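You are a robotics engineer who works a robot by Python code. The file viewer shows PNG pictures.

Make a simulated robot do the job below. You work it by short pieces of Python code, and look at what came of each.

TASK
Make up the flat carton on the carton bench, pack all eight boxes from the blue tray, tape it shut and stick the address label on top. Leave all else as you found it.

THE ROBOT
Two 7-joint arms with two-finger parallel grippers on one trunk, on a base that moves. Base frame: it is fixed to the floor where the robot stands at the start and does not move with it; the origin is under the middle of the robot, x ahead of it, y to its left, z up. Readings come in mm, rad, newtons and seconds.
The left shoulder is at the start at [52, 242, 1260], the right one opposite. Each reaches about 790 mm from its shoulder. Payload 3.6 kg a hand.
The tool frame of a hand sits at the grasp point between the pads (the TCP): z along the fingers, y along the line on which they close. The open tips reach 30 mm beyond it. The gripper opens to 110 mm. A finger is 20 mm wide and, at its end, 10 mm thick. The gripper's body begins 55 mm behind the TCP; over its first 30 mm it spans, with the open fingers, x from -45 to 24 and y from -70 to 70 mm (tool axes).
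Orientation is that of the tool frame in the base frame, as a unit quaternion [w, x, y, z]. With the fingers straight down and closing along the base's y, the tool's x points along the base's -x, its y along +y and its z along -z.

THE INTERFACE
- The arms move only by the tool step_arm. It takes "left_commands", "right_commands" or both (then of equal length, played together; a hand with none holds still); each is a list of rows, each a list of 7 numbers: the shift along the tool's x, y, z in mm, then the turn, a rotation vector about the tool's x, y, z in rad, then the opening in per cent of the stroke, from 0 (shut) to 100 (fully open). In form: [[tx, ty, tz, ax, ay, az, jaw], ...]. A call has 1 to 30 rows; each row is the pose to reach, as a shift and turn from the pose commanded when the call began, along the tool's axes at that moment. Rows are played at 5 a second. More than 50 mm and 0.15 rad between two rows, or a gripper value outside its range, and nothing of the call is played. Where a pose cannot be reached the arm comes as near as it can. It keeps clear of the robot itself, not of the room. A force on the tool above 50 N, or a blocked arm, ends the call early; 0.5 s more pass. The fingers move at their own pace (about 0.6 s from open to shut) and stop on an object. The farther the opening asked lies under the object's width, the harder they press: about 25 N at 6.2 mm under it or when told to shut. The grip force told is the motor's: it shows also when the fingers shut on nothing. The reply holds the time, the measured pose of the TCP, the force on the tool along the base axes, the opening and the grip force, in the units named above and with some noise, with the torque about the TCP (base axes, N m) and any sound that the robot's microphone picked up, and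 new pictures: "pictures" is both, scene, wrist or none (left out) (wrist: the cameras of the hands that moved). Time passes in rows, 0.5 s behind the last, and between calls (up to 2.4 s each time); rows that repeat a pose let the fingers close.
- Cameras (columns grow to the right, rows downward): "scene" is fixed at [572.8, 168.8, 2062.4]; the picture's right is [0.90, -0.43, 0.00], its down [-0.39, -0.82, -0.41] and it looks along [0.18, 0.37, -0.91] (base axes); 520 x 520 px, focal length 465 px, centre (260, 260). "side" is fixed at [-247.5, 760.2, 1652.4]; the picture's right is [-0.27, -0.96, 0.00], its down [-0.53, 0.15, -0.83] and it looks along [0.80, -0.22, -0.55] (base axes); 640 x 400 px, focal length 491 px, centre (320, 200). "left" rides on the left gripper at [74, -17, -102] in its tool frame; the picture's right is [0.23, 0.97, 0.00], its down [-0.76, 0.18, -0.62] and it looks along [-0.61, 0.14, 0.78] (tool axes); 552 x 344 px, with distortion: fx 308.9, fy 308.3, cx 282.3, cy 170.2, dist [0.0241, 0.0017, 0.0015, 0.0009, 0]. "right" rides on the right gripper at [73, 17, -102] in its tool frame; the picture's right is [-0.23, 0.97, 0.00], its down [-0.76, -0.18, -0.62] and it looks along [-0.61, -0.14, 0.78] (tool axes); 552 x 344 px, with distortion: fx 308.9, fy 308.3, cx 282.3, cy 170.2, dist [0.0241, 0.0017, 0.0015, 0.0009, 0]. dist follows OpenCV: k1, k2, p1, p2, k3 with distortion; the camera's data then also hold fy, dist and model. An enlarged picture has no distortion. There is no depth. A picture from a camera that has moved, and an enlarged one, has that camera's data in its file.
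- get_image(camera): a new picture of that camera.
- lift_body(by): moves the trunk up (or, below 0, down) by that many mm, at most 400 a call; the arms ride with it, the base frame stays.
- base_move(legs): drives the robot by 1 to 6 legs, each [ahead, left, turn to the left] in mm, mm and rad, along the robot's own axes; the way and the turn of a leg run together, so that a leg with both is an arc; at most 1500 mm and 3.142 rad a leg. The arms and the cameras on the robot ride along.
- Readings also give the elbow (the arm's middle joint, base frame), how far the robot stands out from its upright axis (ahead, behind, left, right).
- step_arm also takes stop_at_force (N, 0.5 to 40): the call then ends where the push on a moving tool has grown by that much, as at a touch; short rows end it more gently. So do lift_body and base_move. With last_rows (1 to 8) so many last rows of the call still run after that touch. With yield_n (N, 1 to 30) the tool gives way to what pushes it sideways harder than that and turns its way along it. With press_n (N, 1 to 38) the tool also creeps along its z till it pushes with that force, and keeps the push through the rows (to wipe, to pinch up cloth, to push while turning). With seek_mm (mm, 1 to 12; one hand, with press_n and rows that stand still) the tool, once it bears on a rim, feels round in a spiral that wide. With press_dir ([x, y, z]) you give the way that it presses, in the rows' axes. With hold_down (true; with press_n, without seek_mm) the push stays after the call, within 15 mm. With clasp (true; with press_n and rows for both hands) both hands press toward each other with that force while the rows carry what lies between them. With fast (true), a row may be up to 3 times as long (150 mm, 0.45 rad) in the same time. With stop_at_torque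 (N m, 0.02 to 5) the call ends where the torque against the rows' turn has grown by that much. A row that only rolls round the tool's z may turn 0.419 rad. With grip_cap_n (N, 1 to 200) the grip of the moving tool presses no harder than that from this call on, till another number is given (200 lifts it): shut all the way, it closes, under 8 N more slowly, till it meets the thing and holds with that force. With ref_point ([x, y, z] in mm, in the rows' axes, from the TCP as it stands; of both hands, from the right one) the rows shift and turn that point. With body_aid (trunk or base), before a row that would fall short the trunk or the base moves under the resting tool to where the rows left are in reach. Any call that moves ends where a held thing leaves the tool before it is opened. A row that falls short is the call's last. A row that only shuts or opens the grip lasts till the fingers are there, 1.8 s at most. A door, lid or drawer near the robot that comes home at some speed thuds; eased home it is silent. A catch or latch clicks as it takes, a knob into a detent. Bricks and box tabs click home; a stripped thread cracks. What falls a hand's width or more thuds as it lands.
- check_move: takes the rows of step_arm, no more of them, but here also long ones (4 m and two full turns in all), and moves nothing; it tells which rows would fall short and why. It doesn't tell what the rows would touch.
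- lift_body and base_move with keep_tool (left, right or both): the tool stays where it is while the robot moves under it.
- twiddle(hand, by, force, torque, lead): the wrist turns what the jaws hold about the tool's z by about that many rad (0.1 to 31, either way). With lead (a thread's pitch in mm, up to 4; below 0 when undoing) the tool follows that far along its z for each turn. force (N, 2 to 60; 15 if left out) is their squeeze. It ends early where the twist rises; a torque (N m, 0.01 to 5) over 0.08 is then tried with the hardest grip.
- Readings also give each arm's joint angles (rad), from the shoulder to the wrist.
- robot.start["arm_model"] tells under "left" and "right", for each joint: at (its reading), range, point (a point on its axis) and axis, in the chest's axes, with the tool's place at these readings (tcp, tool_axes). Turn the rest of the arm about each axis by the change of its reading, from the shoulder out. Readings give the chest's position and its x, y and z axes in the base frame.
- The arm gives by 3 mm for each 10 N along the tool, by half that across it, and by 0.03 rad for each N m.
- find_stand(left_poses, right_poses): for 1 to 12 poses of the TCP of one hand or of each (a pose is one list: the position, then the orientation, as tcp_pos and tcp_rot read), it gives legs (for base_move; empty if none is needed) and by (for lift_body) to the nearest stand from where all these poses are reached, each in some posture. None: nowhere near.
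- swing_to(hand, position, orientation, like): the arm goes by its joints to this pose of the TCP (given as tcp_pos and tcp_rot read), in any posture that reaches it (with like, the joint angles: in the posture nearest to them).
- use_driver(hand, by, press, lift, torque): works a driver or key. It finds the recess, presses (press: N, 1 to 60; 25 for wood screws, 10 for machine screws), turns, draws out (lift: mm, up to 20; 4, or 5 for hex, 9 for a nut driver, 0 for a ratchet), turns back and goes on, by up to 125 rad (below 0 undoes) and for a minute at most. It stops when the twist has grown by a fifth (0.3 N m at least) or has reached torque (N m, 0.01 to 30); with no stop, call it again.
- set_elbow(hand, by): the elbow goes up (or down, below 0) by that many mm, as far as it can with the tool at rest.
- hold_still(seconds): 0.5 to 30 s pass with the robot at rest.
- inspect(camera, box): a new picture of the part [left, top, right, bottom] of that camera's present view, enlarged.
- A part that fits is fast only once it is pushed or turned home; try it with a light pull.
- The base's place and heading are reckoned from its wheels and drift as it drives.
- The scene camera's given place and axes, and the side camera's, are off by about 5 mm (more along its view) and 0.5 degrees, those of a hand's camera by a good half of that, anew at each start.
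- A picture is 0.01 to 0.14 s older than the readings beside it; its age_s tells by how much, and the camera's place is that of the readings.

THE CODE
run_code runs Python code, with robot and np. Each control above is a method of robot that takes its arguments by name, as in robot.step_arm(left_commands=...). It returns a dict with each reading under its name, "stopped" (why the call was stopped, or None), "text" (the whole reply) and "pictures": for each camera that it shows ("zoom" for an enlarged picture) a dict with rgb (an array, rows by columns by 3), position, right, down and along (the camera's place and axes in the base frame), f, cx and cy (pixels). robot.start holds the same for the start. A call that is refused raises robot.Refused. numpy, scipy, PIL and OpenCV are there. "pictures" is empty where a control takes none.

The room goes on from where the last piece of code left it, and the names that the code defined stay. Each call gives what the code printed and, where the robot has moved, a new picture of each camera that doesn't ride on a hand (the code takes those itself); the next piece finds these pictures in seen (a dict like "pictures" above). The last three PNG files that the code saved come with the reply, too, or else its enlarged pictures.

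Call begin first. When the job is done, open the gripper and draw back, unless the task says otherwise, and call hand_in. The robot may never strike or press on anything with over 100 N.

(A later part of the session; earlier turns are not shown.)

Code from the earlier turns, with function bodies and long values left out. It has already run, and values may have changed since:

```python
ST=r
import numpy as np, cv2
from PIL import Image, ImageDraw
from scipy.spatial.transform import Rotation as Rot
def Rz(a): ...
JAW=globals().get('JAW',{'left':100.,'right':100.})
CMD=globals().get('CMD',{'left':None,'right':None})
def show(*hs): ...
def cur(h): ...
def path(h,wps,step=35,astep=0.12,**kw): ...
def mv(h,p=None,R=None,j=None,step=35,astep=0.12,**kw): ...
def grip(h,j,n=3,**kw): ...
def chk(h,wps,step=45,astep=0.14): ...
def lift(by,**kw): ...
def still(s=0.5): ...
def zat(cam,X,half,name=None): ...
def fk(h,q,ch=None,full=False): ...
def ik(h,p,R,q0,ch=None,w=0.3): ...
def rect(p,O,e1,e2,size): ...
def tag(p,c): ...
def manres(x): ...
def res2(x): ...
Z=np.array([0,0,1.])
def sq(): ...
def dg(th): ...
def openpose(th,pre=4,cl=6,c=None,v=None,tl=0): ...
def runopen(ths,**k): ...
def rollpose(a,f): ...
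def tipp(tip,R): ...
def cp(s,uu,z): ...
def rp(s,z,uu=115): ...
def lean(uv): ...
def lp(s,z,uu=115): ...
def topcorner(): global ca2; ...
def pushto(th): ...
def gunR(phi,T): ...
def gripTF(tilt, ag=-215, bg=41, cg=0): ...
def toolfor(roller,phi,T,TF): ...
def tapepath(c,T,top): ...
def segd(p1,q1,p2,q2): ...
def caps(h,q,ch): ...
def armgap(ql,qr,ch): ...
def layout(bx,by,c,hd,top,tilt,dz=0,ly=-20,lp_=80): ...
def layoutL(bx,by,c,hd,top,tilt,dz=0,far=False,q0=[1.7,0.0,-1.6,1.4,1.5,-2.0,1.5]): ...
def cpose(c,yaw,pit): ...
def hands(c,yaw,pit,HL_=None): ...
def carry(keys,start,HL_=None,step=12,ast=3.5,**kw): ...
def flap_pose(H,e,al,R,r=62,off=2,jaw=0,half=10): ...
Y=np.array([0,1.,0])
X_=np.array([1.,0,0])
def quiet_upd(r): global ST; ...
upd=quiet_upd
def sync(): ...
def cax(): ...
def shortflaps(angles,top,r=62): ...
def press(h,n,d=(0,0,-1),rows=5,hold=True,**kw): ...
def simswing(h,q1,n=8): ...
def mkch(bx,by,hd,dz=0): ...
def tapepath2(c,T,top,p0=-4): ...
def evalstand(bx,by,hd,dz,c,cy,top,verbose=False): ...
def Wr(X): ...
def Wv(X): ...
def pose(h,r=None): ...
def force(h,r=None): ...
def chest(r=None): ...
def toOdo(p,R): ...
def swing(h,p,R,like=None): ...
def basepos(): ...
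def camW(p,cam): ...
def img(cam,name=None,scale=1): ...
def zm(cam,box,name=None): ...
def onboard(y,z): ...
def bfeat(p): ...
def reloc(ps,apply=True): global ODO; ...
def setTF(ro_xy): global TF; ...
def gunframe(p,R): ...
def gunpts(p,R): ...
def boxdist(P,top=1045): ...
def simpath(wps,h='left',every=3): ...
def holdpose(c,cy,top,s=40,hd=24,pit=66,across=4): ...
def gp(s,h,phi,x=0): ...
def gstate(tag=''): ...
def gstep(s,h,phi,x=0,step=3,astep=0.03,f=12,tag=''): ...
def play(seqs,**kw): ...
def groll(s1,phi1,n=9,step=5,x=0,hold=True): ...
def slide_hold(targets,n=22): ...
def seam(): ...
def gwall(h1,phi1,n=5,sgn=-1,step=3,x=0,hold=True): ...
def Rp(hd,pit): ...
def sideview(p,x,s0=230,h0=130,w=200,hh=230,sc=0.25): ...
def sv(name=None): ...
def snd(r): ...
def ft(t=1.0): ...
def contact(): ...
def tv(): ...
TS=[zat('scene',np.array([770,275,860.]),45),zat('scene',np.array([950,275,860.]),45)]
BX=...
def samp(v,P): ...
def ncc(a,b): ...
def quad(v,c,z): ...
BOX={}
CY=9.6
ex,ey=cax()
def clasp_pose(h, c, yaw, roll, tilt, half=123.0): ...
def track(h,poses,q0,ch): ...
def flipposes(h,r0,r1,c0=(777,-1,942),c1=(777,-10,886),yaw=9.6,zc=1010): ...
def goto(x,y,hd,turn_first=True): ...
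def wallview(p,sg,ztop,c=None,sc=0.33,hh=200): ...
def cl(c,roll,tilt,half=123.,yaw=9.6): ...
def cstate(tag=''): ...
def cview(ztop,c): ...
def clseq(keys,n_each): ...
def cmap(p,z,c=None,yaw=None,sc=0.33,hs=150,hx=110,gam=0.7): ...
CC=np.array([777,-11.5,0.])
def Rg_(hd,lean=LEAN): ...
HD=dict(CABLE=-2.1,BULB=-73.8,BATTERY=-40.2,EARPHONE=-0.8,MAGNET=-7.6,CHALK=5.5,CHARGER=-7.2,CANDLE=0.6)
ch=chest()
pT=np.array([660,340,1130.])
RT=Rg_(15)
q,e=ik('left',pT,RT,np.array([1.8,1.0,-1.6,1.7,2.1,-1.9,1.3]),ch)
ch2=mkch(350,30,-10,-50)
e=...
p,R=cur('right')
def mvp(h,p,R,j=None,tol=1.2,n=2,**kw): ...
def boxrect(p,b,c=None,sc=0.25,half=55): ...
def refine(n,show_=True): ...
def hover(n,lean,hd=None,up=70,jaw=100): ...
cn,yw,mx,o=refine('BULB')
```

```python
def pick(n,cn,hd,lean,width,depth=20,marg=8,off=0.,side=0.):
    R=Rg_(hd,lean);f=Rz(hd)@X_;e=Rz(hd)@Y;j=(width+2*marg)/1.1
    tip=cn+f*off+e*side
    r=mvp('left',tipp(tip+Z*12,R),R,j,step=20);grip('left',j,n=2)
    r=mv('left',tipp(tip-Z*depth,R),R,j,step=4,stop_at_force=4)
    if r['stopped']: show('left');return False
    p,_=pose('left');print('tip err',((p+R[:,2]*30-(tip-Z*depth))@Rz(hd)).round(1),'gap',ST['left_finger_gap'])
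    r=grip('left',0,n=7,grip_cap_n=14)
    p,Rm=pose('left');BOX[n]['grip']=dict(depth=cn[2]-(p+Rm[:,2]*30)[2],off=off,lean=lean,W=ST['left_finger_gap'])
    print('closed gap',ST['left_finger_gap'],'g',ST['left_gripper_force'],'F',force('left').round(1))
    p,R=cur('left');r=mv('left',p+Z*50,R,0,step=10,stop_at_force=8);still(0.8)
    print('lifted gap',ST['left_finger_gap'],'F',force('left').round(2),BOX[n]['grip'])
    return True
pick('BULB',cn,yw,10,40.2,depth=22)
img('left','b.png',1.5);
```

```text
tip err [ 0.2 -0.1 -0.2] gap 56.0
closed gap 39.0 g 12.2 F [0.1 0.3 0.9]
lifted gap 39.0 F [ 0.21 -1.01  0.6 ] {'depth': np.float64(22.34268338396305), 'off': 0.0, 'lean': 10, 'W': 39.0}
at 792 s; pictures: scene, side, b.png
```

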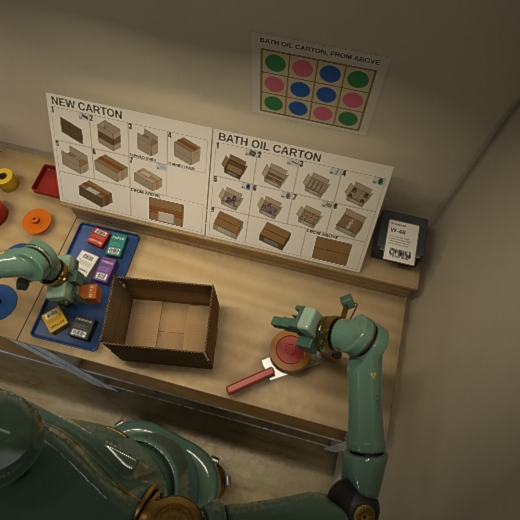

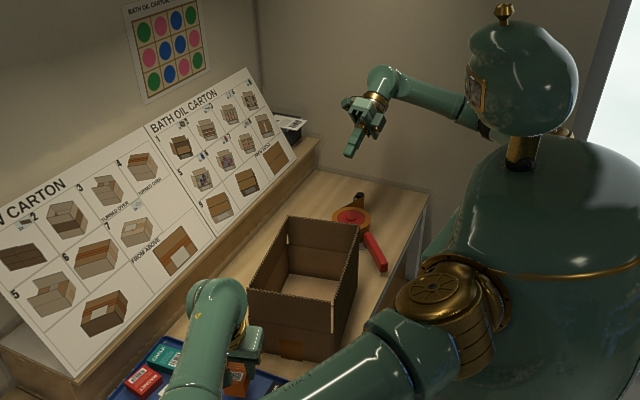

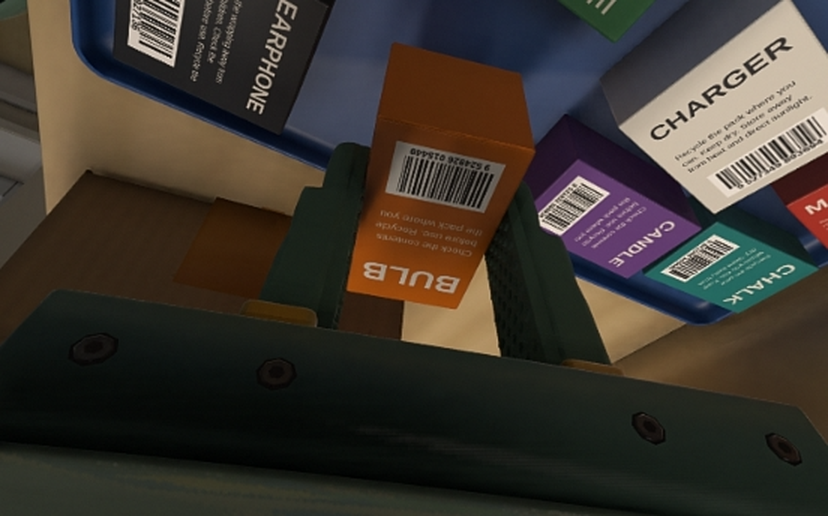

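```python
def cpt(x,s,z): return np.r_[(CC+ex*x+ey*s)[:2],z]
def tocarton(x,s,hd,lean,z=1055,j=0):
    p,R=cur('left');R1=Rg_(hd,lean);h0=np.degrees(np.arctan2(-R[1,0],-R[0,0]))
    w=[(np.r_[p[:2],max(p[2],z+30)],R,j)]
    p1=tipp(cpt(x,s,z),R1);pm=np.array([800,170,z+30.])
    if abs(hd-h0)>100: w+=[(pm,Rg_((h0+hd)/2,lean),j)]
    w+=[(p1,R1,j)]
    t=chk('left',w)
    if 'every row' not in t: print(t);return None
    r=path('left',w,step=30,astep=0.12);return r
CC=np.array([777,-11.5,0.])+ey*1.5
tocarton(30,0,CY,10);still(0.5);pl=img('left','b.png',1.5)
Image.fromarray(np.vstack([cmap(pl,1007,gam=0.6),cmap(pl,826,gam=0.6)])).save('a.png');show('left')
```

```text
L p [ 800.7   -6.8 1084.9] z [0.17, 0.026, -0.985] x [-0.971, -0.168, -0.172] F [ 0.6  0.  -0.1] T [0.02 0.01 0.  ] gap 38.8 g 11.8 elb [ 759.  270. 1307.] q [ 2.04  0.32 -1.75  1.84  2.24 -1.76  2.38]
at 797 s; pictures: scene, side, b.png, a.png
```

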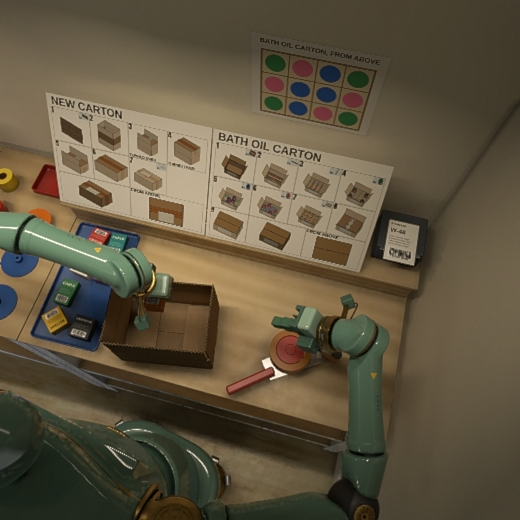

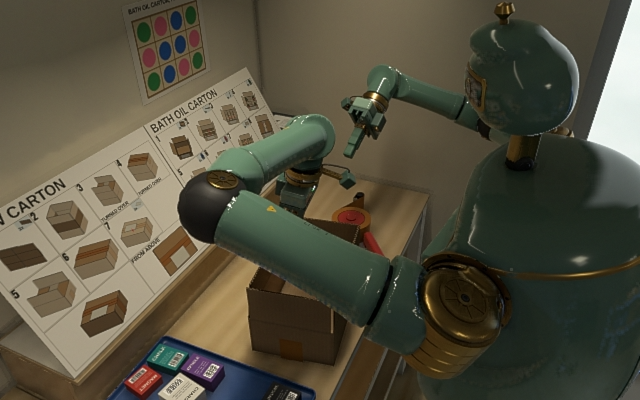

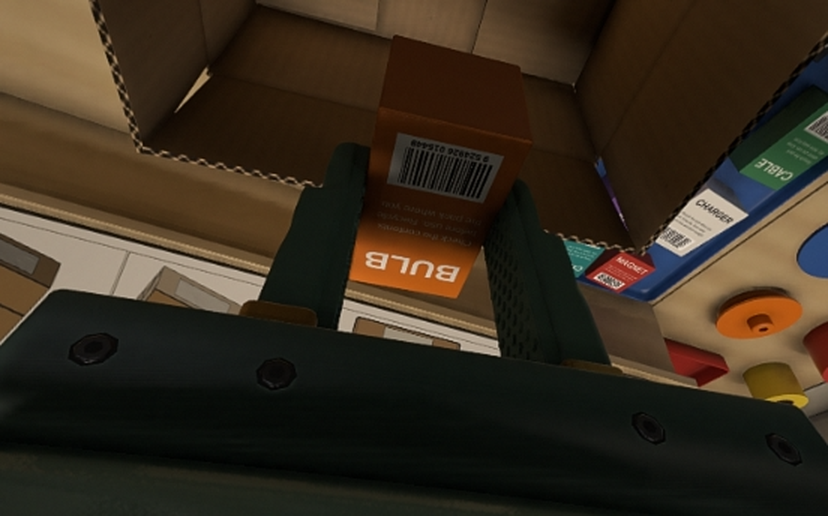

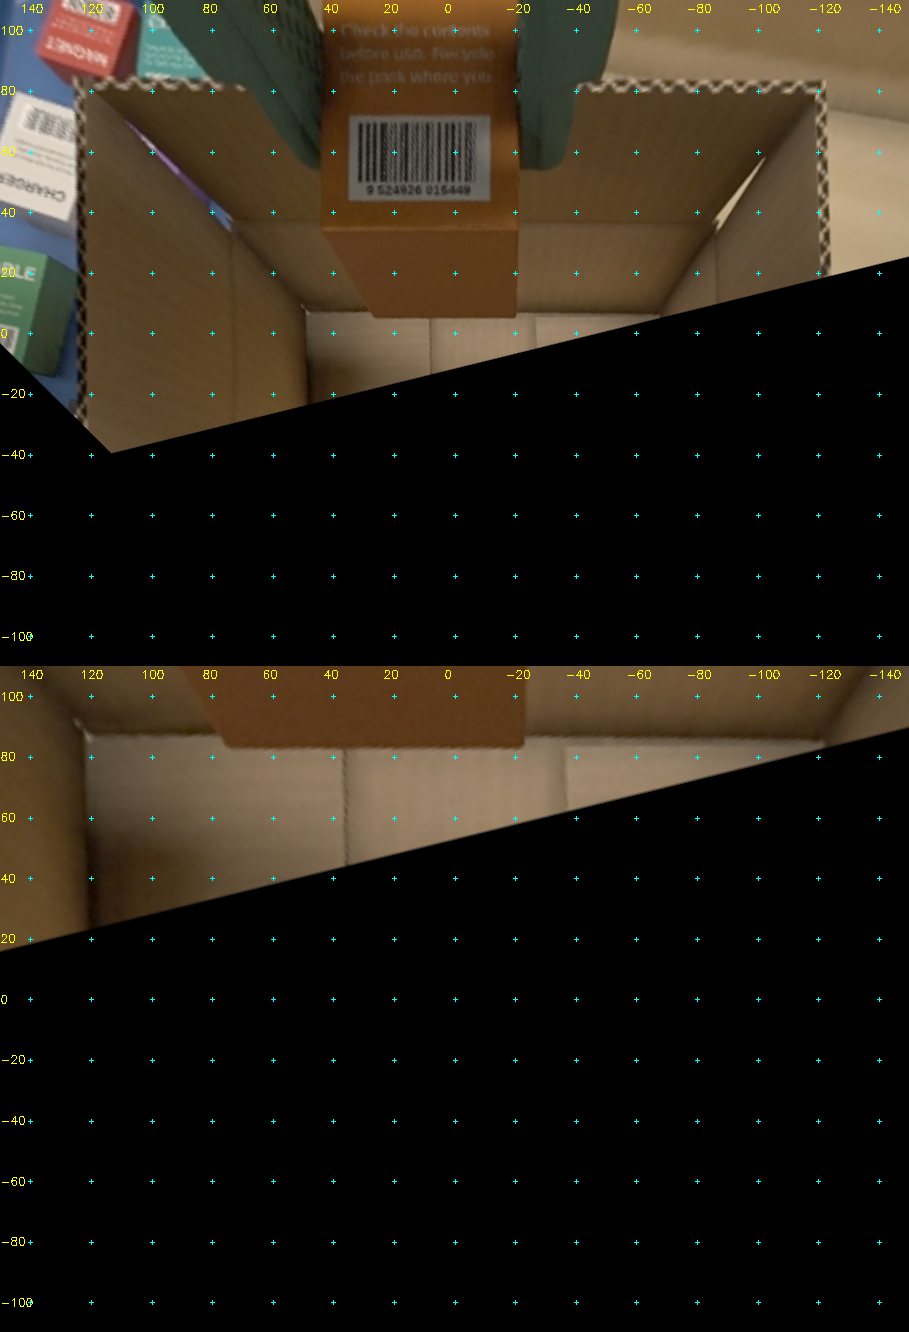

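```python
CC=CC+ex*2
def tipstate(tag=''):
    p,R=pose('left');t=p+R[:,2]*30;q=(t-CC)@Rz(CY)
    print(tag,'tip x %.1f s %.1f z %.1f gap %.1f F'%(q[0],q[1],t[2],ST['left_finger_gap']),(force('left')@Rz(CY)).round(1));return q[0],q[1],t[2]
def place(n,x,s,hd,xin=None,sin_=None,rel_=5):
    g=BOX[n]['grip'];R=Rg_(hd,g['lean']);H=BOX[n]['top']-823
    zt=826+H-g['depth']
    xin=x-np.sign(x)*11 if xin is None else xin;sin_=s*0.8 if sin_ is None else sin_
    w=[(tipp(cpt(xin,sin_,1045),R),R,0),(tipp(cpt(xin,sin_,955),R),R,0),(tipp(cpt(x,s,915),R),R,0)]
    t=chk('left',w+[(tipp(cpt(x,s,zt),R),R,0)])
    if 'every row' not in t: print(t);return False
    mvp('left',w[0][0],R,0,n=1)
    r=path('left',w[1:],step=8,stop_at_force=3);tipstate('in')
    if r['stopped']: return False
    r=mvp('left',tipp(cpt(x,s,max(zt+30,885)),R),R,0,step=6,stop_at_force=3);tipstate('low')
    if r['stopped']: return False
    r=mv('left',tipp(cpt(x,s,zt-7),R),R,0,step=3,stop_at_force=3);a=tipstate('touch (expected %.1f)'%zt)
    return a[2]-zt
def release(n,extra=6,up=45):
    W=BOX[n]['grip']['W'];p,R=cur('left');j=(W+1.5+extra)/1.1
    grip('left',j,n=5);tipstate('open')
    p,R=cur('left');r=mv('left',p+Z*up,R,j,step=5,stop_at_force=4);tipstate('up');return r
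place('BULB',42,42,CY)
img('left','b.png',1.5);
```

```text
in tip x 41.1 s 41.5 z 916.2 gap 38.8 F [ 0.7 -0.  -0.6]
low tip x 40.7 s 41.1 z 884.4 gap 38.8 F [ 0.  -0.4 -0.2]
STOPPED stopped in row 13 (left hand): the force on the tool changed by as much as was asked; the 
touch (expected 845.7) tip x 42.5 s 40.0 z 852.7 gap 38.8 F [-0.2 -0.5 -0.3]
at 810 s; pictures: scene, side, b.png
```

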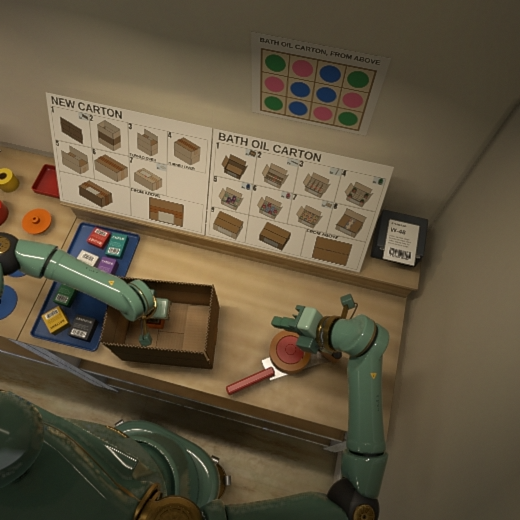

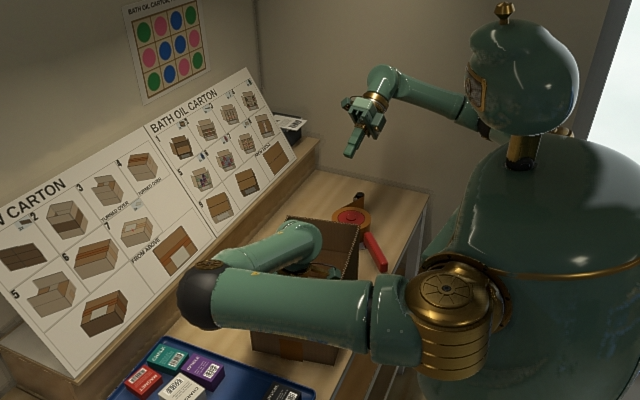

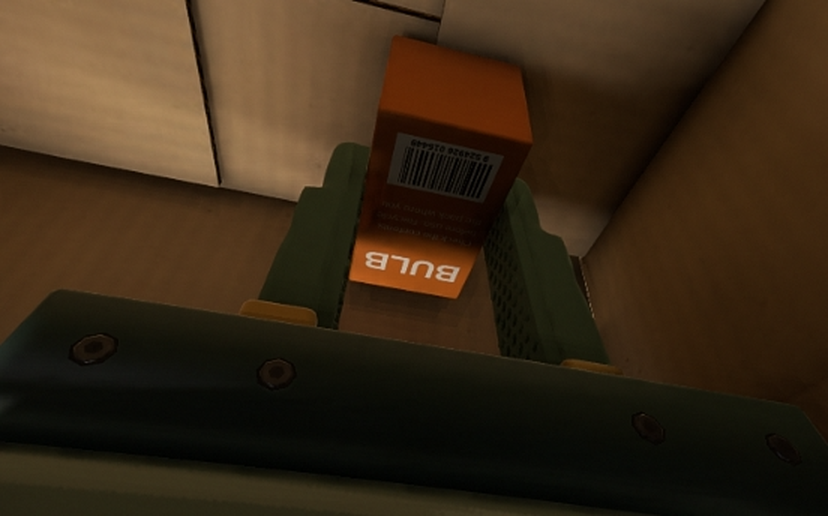

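```python
R=Rg_(CY,10)
for z in (851,849,847,845,843):
    r=mv('left',tipp(cpt(42,42,z),R),R,0,step=2,stop_at_force=6);still(0.6);tipstate(z)
    if force('left')[2]>4: break
```

```text
851 tip x 40.4 s 41.9 z 851.0 gap 38.8 F [1.3 1.9 2.7]
849 tip x 40.4 s 41.9 z 850.8 gap 38.8 F [-0.4 -1.2  6. ]
at 812 s; pictures: scene, side
```

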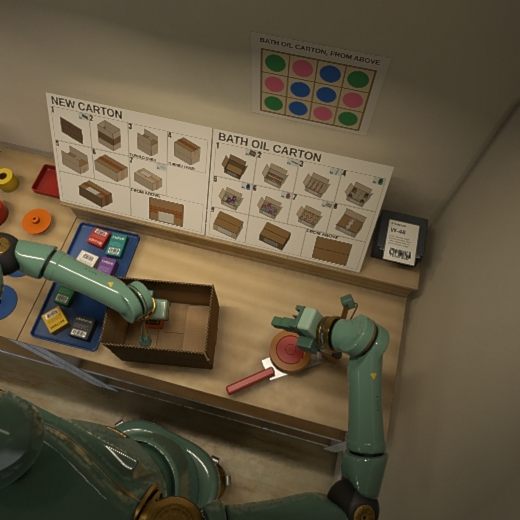

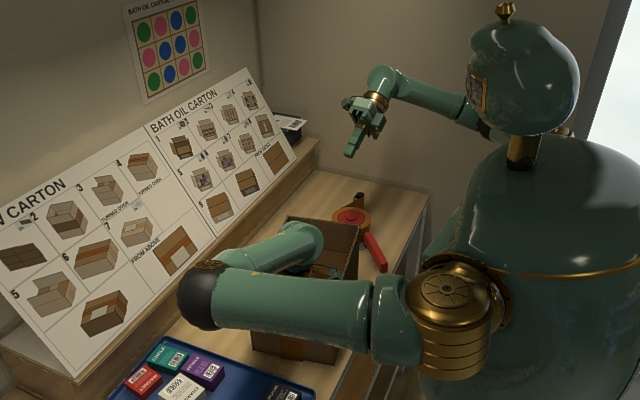

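```python
print(Wv(ST['left_torque']).round(2))
mv('left',tipp(cpt(42,42,851.5),R),R,0)
release('BULB',up=36)
def shove(n,x,s0,hd,target=117.,smax=42,zt=842):
    g=BOX[n]['grip'];W=g['W']+1.3;R=Rg_(hd,g['lean']);sg=np.sign(s0)
    face=target-W   # where the finger face must end
    half=max(10,face-smax);j=max(0,(half-10)*2/1.1);sE=face-half
    sA=abs(s0)-W/2-half-7
    p,_=cur('left');zup=(p+R[:,2]*30)[2]
    r=mv('left',tipp(cpt(x,sg*sA,zup),R),R,j,step=12,stop_at_force=4);grip('left',j,n=3)
    if r['stopped']: return r
    r=mvp('left',tipp(cpt(x,sg*sA,zt),R),R,j,step=6,stop_at_force=4,n=1);tipstate('behind')
    if r['stopped']: return r
    r=mv('left',tipp(cpt(x,sg*sE,zt),R),R,j,step=4,stop_at_force=4);tipstate('pushed')
    mv('left',tipp(cpt(x,sg*(sE-12),zt+5),R),R,j,step=6)
    return r
def leave(x,s,hd,lean,j=None):
    R=Rg_(hd,lean);j=JAW['left'] if j is None else j;xin=x-np.sign(x)*6
    p,_=cur('left');q=(p+R[:,2]*30-CC)@Rz(CY)
    return path('left',[(tipp(cpt(q[0],q[1],890),R),R,JAW['left']),(tipp(cpt(xin,s,930),R),R,JAW['left']),(tipp(cpt(xin,s,1050),R),R,j)],step=12,stop_at_force=4)
shove('BULB',42,42,CY)
mv('left',tipp(cpt(42,10,885),R),R,step=8,stop_at_force=4);still(0.5)
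pl=img('left','b.png',1.5);Image.fromarray(cmap(pl,873,gam=0.5)).save('a.png')
```

```text
[0.03 0.03 0.01]
open tip x 40.7 s 43.1 z 851.4 gap 46.7 F [-0.5  0.2  0. ]
up tip x 40.1 s 42.7 z 887.7 gap 46.7 F [-0.2 -0.2 -0.2]
behind tip x 42.3 s -20.2 z 840.9 gap 49.0 F [ 0.4 -0.2 -0.6]
pushed tip x 43.4 s 42.1 z 842.9 gap 49.0 F [ 0.5 -0.1  0.1]
at 830 s; pictures: scene, side, b.png, a.png
```

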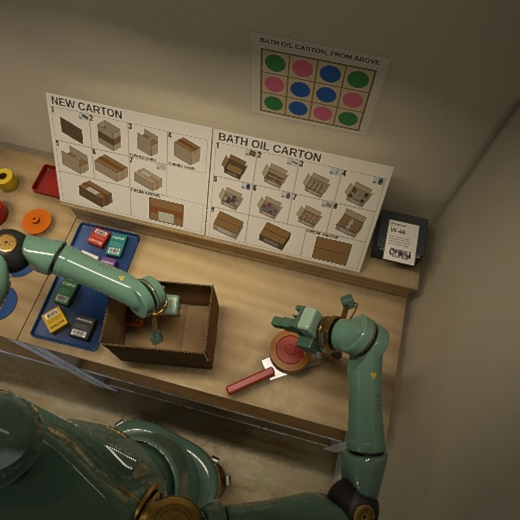

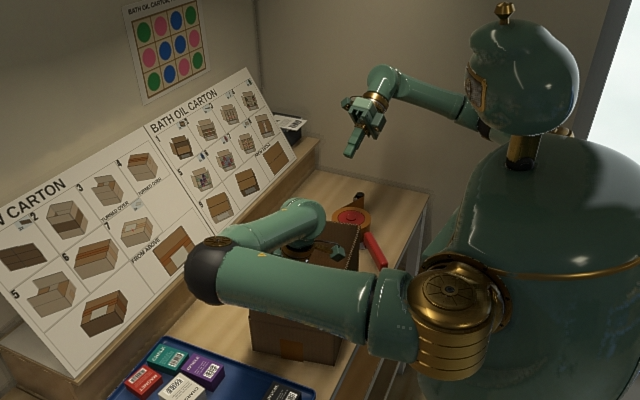

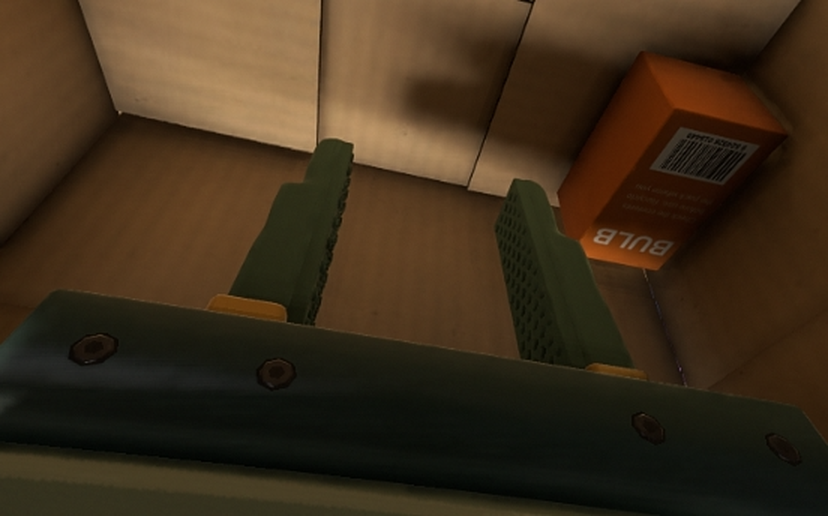

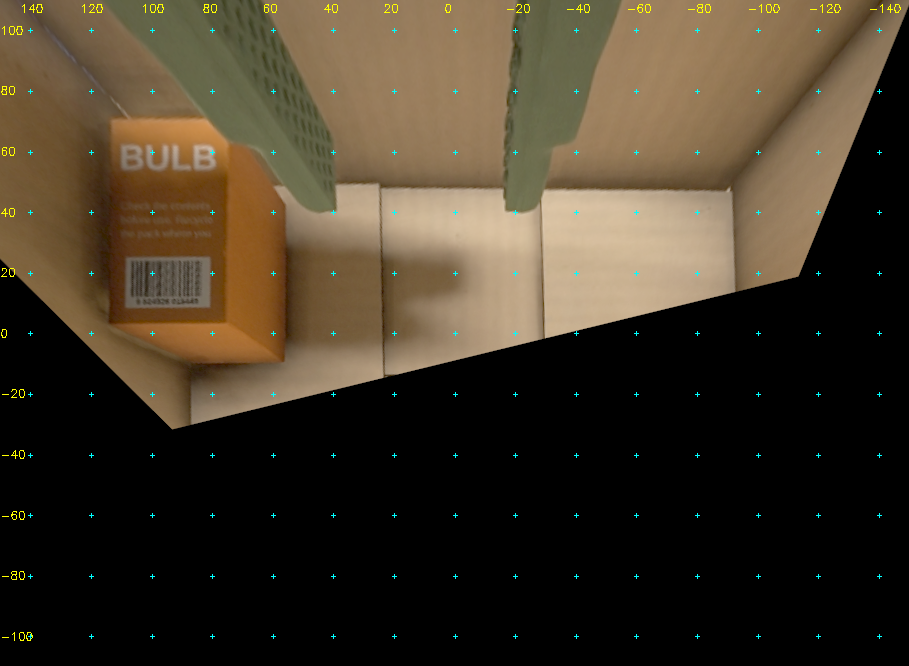

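```python
leave(42,10,CY,10,100)
hover('CANDLE',7,up=75)
c1_,y1,m1,o1=refine('CANDLE');c2_,y2,m2,o2=refine('CHARGER')
def corners(c,yaw,L,W): return np.array([c+Rz(yaw)@[a*L/2,b*W/2,0] for a,b in((1,1),(1,-1),(-1,-1),(-1,1))])
K=(corners(c2_,y2,BOX['CHARGER']['L'],BOX['CHARGER']['W'])-c1_)@Rz(y1);print(K.round(1),BOX['CANDLE']['W']/2)
Image.fromarray(np.hstack([o1,o2])).save('a.png');img('left','b.png',1.5);
```

```text
CANDLE match 0.56 shift along 4.8 across 0.5 turn 0.0
CHARGER match 0.78 shift along 4.5 across 1.5 turn 0.0
[[ 38.   84.3   2. ]
 [ 30.6  30.4   2. ]
 [-35.4  39.5   2. ]
 [-28.   93.4   2. ]] 20.977964413007545
at 841 s; pictures: scene, side, a.png, b.png
```

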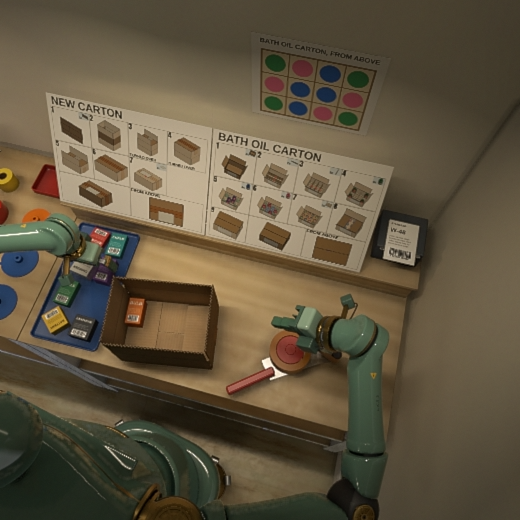

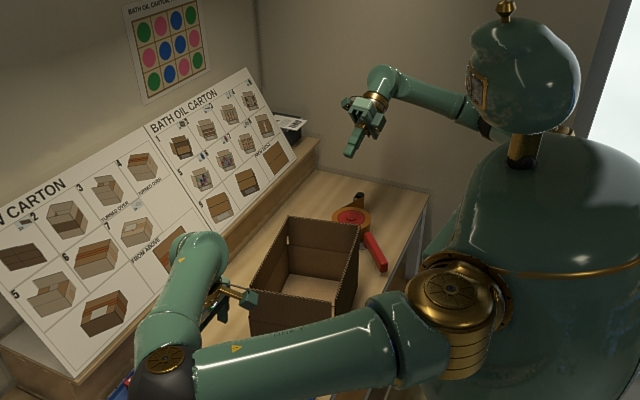

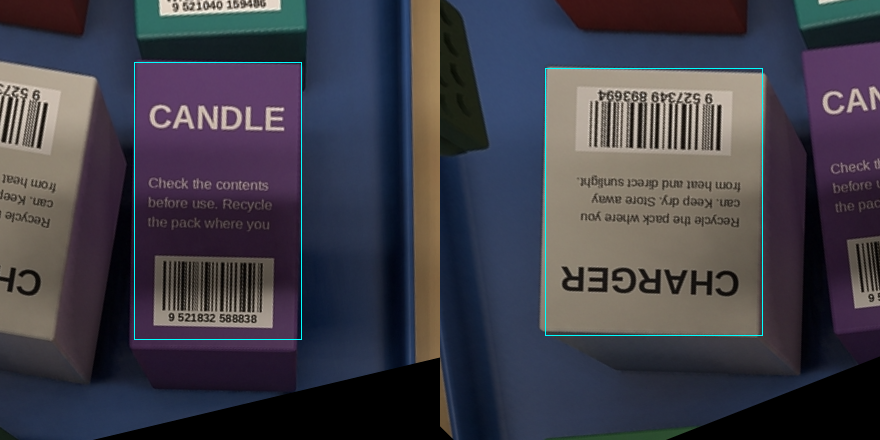

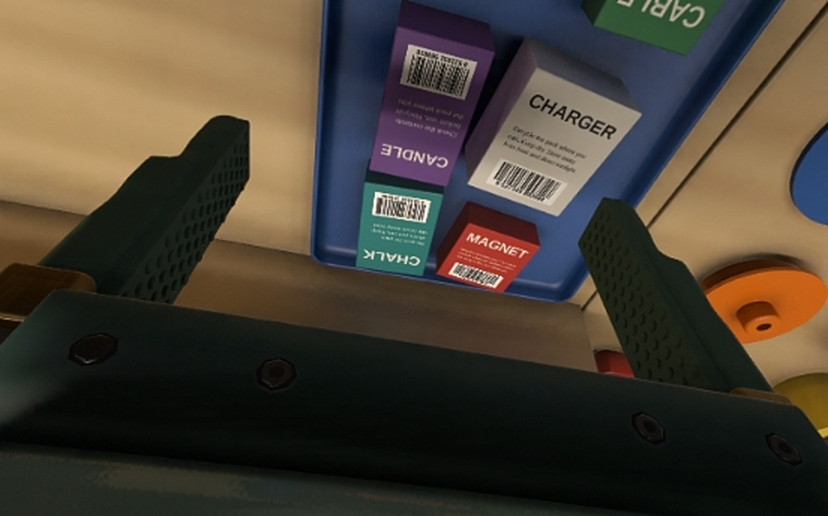

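```python
ok=pick('CANDLE',c1_+Rz(y1)@[-1,0,0],y1,2,42,depth=18,marg=4,off=-12,side=-2.0)
img('left','b.png',1.5);
```

```text
tip err [-0.4  0.7 -0.1] gap 50.1
closed gap 41.1 g 11.4 F [ 0.5 -0.9  0. ]
lifted gap 41.1 F [ 0.74  0.37 -0.5 ] {'depth': np.float64(18.480783108352284), 'off': -12, 'lean': 2, 'W': 41.1}
at 852 s; pictures: scene, side, b.png
```

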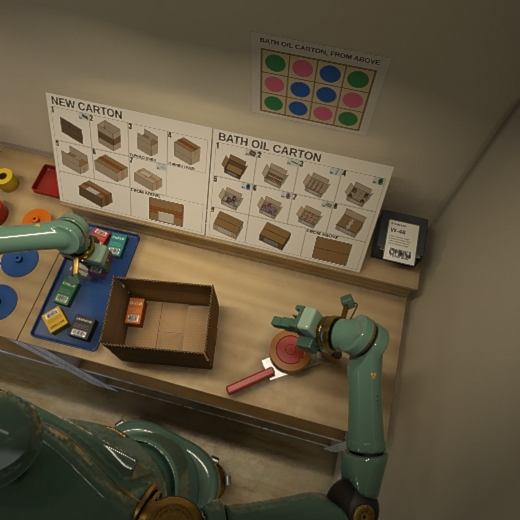

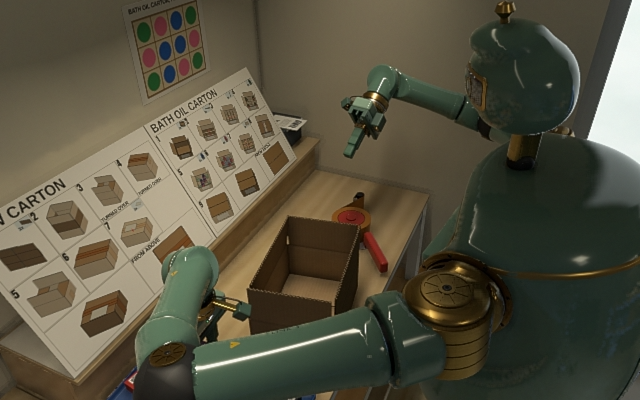

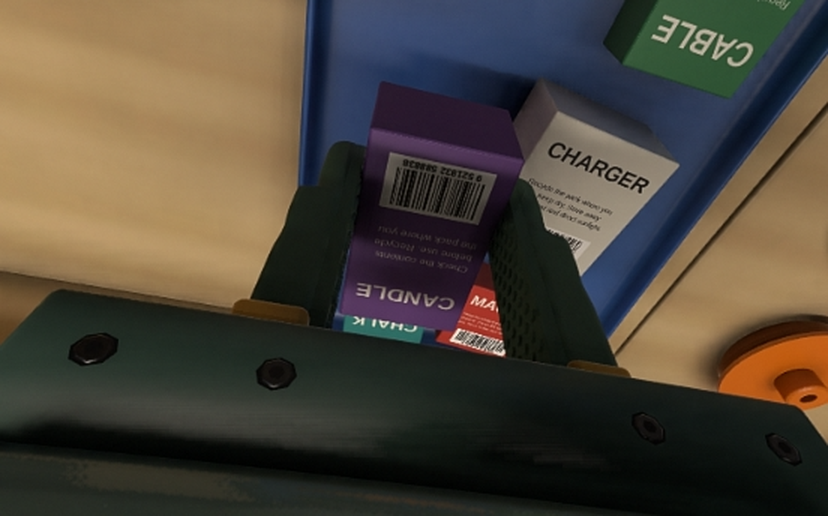

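```python
def place(n,x,s,hd,xin=None,sin_=None,floor=831):
    g=BOX[n]['grip'];R=Rg_(hd,g['lean']);H=BOX[n]['top']-823
    zt=floor+H-g['depth']
    xin=x-np.sign(x)*8 if xin is None else xin;sin_=s*0.8 if sin_ is None else sin_
    w=[(tipp(cpt(xin,sin_,1045),R),R,0),(tipp(cpt(xin,sin_,955),R),R,0),(tipp(cpt(x,s,915),R),R,0)]
    t=chk('left',w+[(tipp(cpt(x,s,zt),R),R,0)])
    if 'every row' not in t: print(t);return None
    mvp('left',w[0][0],R,0,n=1)
    r=path('left',w[1:],step=8,stop_at_force=3.5);tipstate('in')
    if r['stopped']: return None
    r=mvp('left',tipp(cpt(x,s,zt+45),R),R,0,step=6,stop_at_force=3.5);tipstate('low')
    if r['stopped']: return None
    r=mv('left',tipp(cpt(x,s,zt-9),R),R,0,step=3,stop_at_force=3.5);a=tipstate('touch (expected %.1f)'%zt)
    return a[2]-zt
HN_=CY-180
r=tocarton(-26,30,HN_,2);show('left')
if r is not None:
    still(0.5);pl=img('left','b.png',1.5);Image.fromarray(cmap(pl,1007,gam=0.6)).save('a.png')
```

```text
L p [ 749.7   15.5 1084.9] z [-0.034, -0.005, -0.999] x [0.986, 0.164, -0.034] F [-0.5 -0.4 -0.4] T [0.02 0.02 0.01] gap 41.1 g 12.5 elb [ 773.  290. 1205.] q [ 1.64  0.39 -1.31  1.95  2.47 -2.27 -0.41]
at 860 s; pictures: scene, side, b.png, a.png
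```

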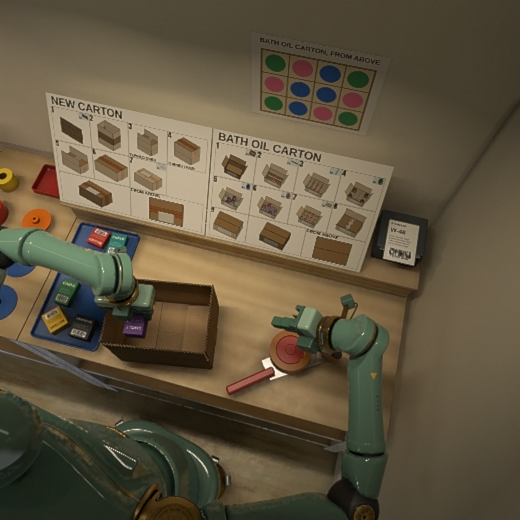

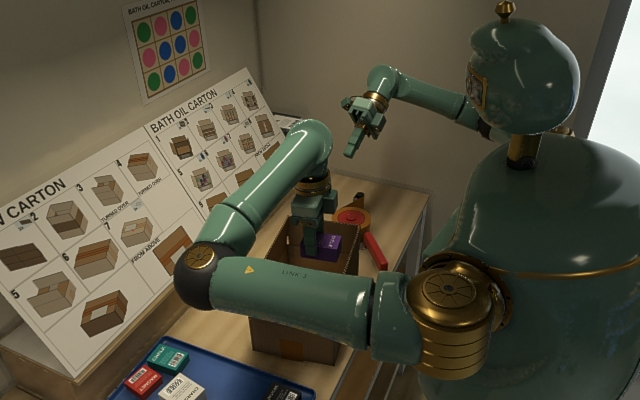

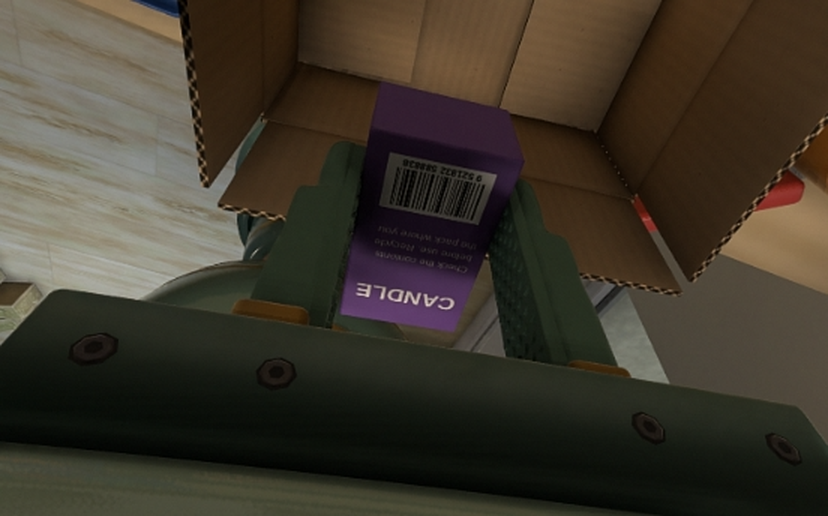

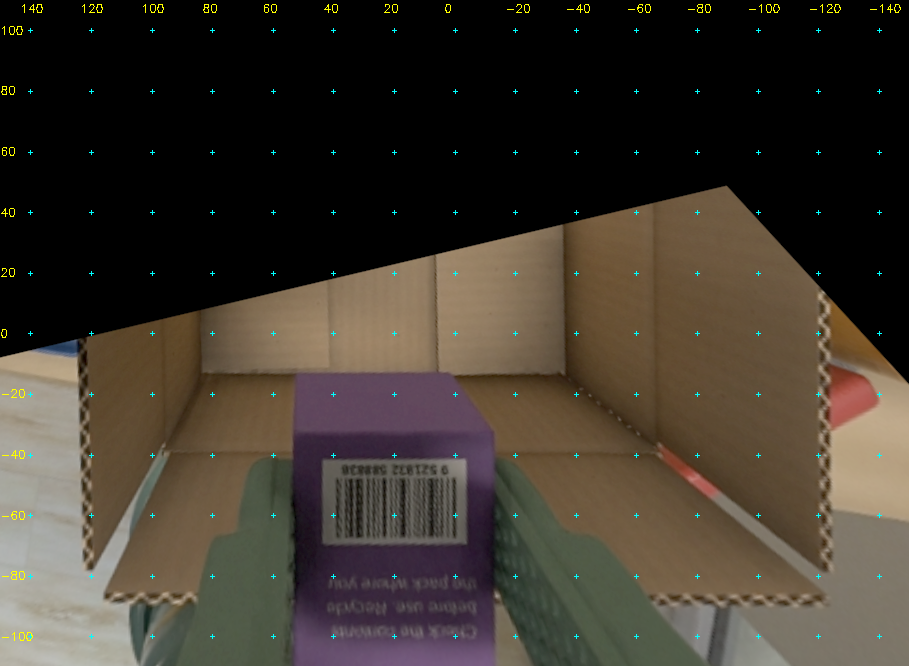

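```python
RIM=np.array([cpt(x,s,1007) for x in np.linspace(-86,82,9) for s in (-121,121)]+[cpt(x,s,1007) for x in (-86,80) for s in np.linspace(-120,120,13)])
def rimgap(q=None):
    q=np.array(ST['left_joint angles']) if q is None else q
    p,R,pts=fk('left',q,None,True);a,b=pts[3],pts[5];t=np.clip((RIM-a)@(b-a)/((b-a)@(b-a)),0,1)
    return np.linalg.norm(RIM-(a+t[:,None]*(b-a)),axis=1).min().round(),pts[3].round(),pts[5].round()
q=np.array(ST['left_joint angles']);R=Rg_(HN_,2)
for z in (1000,950,900,848):
    q,e=ik('left',tipp(cpt(-31,42,z),R),R,q)
print(rimgap(q))
upd(robot.set_elbow(hand='left',by=60));CMD['left']=None;show('left')
q=np.array(ST['left_joint angles'])
for z in (1000,950,900,848):
    q,e=ik('left',tipp(cpt(-31,42,z),R),R,q)
print(rimgap(q))
```

```text
(np.float64(53.0), array([ 718.,  314., 1041.]), array([ 749.,   28., 1068.]))
L p [ 749.6   15.6 1085. ] z [-0.039, -0.007, -0.999] x [0.985, 0.168, -0.039] F [-0.6  0.5  0.4] T [-0.01 -0.01  0.01] gap 41.1 g 12.1 elb [ 766.  303. 1263.] q [ 1.87  0.42 -1.54  1.95  2.42 -1.94 -0.63]
(np.float64(73.0), array([ 755.,  314., 1113.]), array([ 749.,   28., 1068.]))
at 861 s; pictures: scene, side
```

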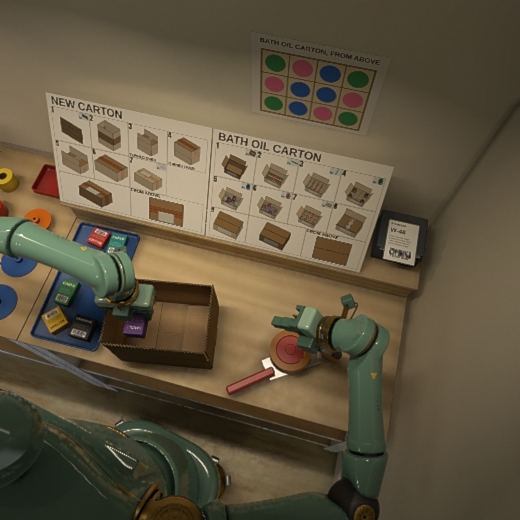

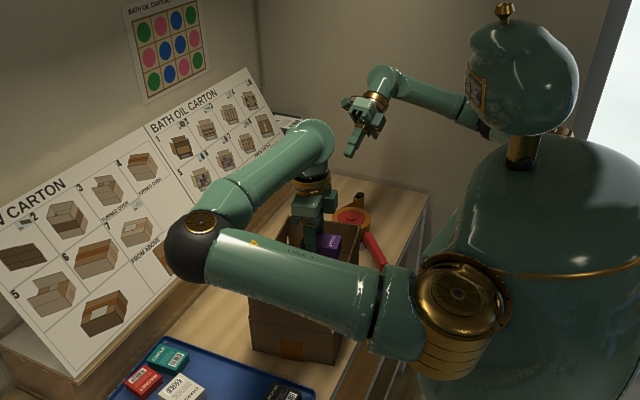

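```python
upd(robot.set_elbow(hand='left',by=45));CMD['left']=None
d=place('CANDLE',-31,42,HN_,xin=-28);print(d,rimgap())
img('left','b.png',1.5);
```

```text
in tip x -32.1 s 43.4 z 913.5 gap 41.1 F [-0.2 -0.1 -0.2]
low tip x -30.4 s 41.7 z 893.3 gap 41.1 F [-0.2 -0.8 -0.7]
STOPPED stopped in row 18 (left hand): the force on the tool changed by as much as was asked; the 
touch (expected 848.5) tip x -31.7 s 41.5 z 843.8 gap 41.1 F [ 0.8  0.1 -0.2]
-4.703604776646557 (np.float64(81.0), array([ 767.,  300., 1159.]), array([ 746.,   27., 1064.]))
at 876 s; pictures: scene, side, b.png
```

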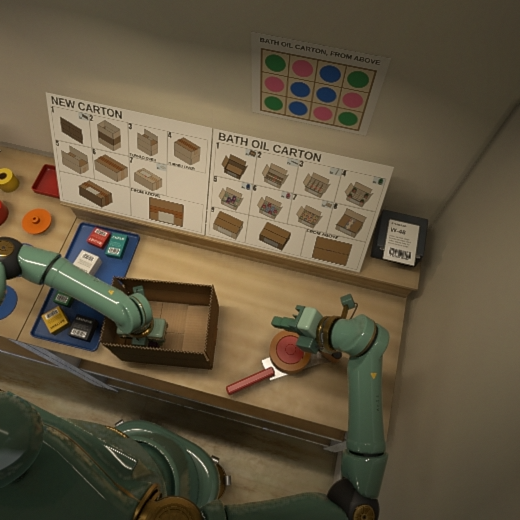

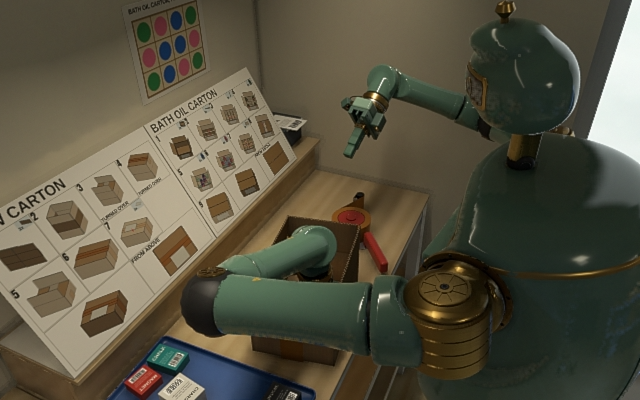

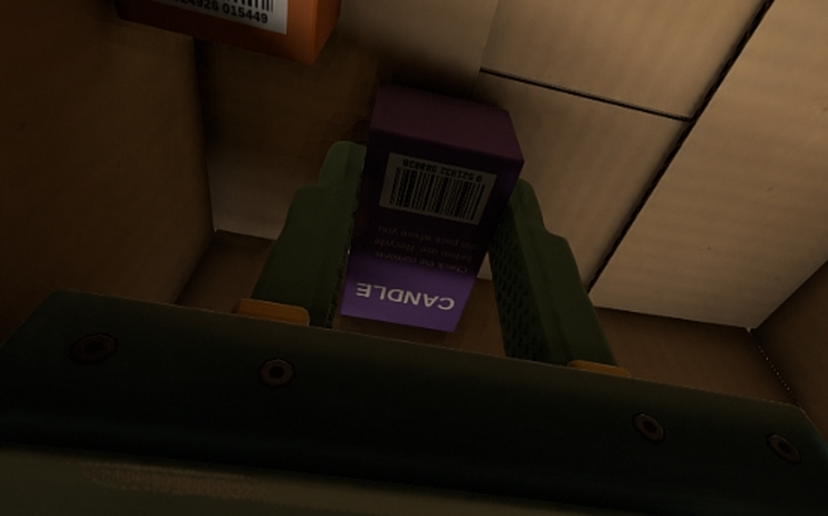

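```python
release('CANDLE',up=36)
BOX['CANDLE']['grip']['lean']=7
shove('CANDLE',-42,41.5,HN_)
R=Rg_(HN_,7)
mv('left',tipp(cpt(-40,10,885),R),R,step=8,stop_at_force=4);still(0.5)
pl=img('left','b.png',1.5);Image.fromarray(cmap(pl,863,gam=0.5)).save('a.png')
```

```text
open tip x -31.2 s 42.6 z 843.0 gap 48.7 F [ 0.4 -0.5 -0.1]
up tip x -30.5 s 41.0 z 880.5 gap 48.7 F [ 0.7 -0.2 -0.2]
behind tip x -42.7 s -17.0 z 841.1 gap 45.8 F [-0.4  0.7 -0.7]
pushed tip x -41.7 s 42.6 z 840.0 gap 45.3 F [0.2 0.3 0.5]
at 893 s; pictures: scene, side, b.png, a.png
```

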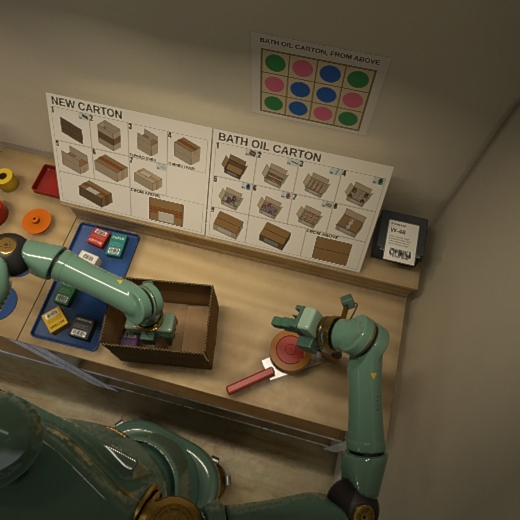

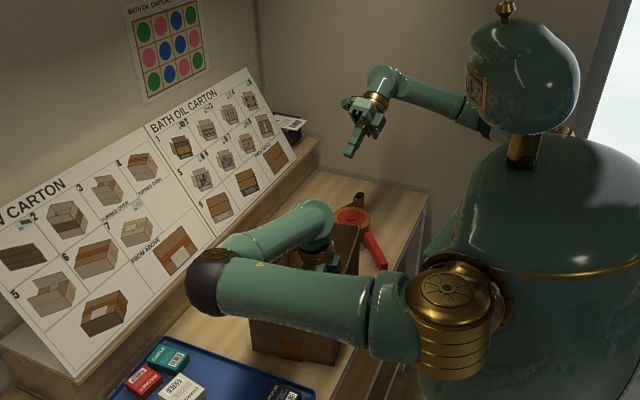

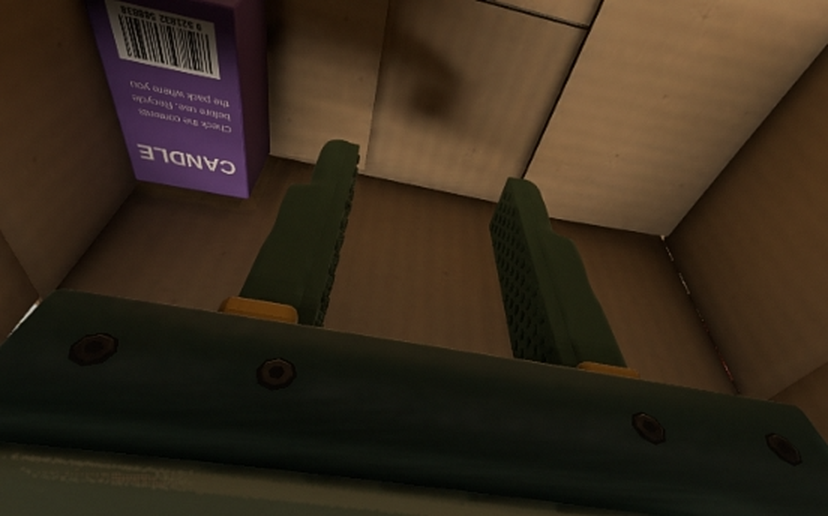

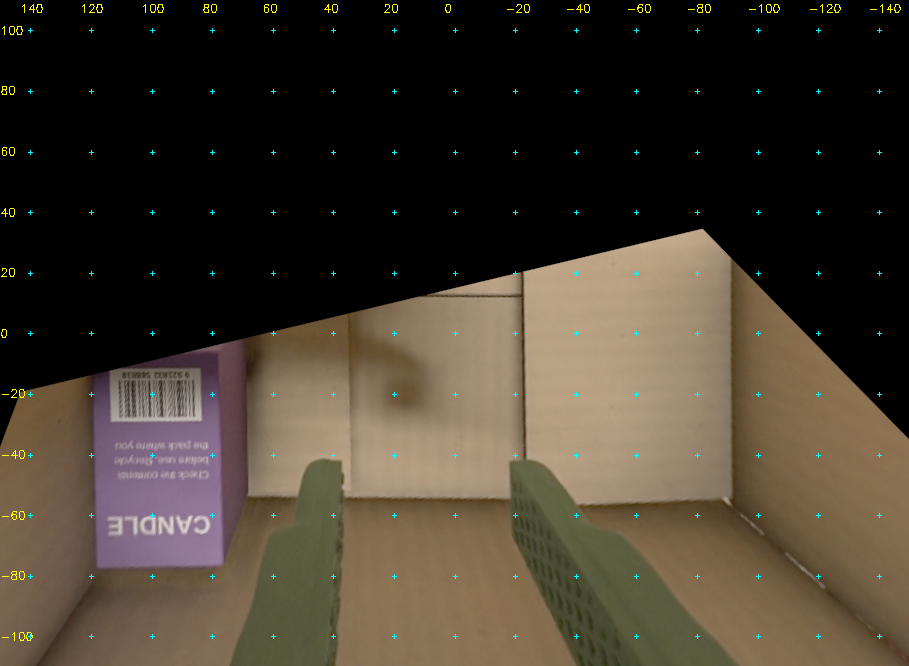

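```python
def hover(n,lean,hd=None,up=75,jaw=100):
    b=BOX[n];hd=HD[n] if hd is None else hd;R=Rg_(hd,lean)
    p=tipp(b['c']+Z*up-Rz(hd)@X_*15,R);pc,Rc=cur('left');h0=np.degrees(np.arctan2(-Rc[1,0],-Rc[0,0]))
    if h0>120: h0-=360
    w=[]
    if pc[1]<170:
        w+=[(np.r_[pc[:2],max(pc[2],1080)],Rc,jaw),(np.array([810,140,1080.]),Rg_((h0+hd)/2,lean),jaw),(np.array([max(p[0],800),max(p[1],250),1075.]),R,jaw)]
    w+=[(np.r_[p[:2],p[2]+50],R,jaw),(p,R,jaw)]
    t=chk('left',w)
    if 'every row' not in t: print(t);return None
    return path('left',w,step=35,astep=0.12)
leave(-40,10,HN_,7,100)
hover('CHARGER',10);cn,yw,mx,o=refine('CHARGER');Image.fromarray(o).save('a.png');show('left')
if mx>0.55 and np.linalg.norm(cn-BOX['CHARGER']['c'])<9:
    pick('CHARGER',cn,yw,10,54.4,depth=20,marg=7)
img('left','b.png',1.5);
```

```text
CHARGER match 0.64 shift along 4.0 across 1.5 turn 0.0
L p [874.7 288.1 964.4] z [0.174, -0.026, -0.984] x [-0.977, 0.122, -0.176] F [-0.5 -0.2  0.1] T [0.03 0.03 0.03] gap 109.9 g 0.0 elb [ 660.  493. 1243.] q [ 2.01  1.13 -2.15  1.95  1.82 -1.33  1.26]
tip err [-1.2  0.1 -1.5] gap 68.0
closed gap 54.4 g 15.0 F [ 0.3 -0.8  0.1]
lifted gap 54.4 F [ 0.04 -0.36 -1.1 ] {'depth': np.float64(21.561846208019006), 'off': 0.0, 'lean': 10, 'W': 54.4}
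at 918 s; pictures: scene, side, a.png, b.png
```

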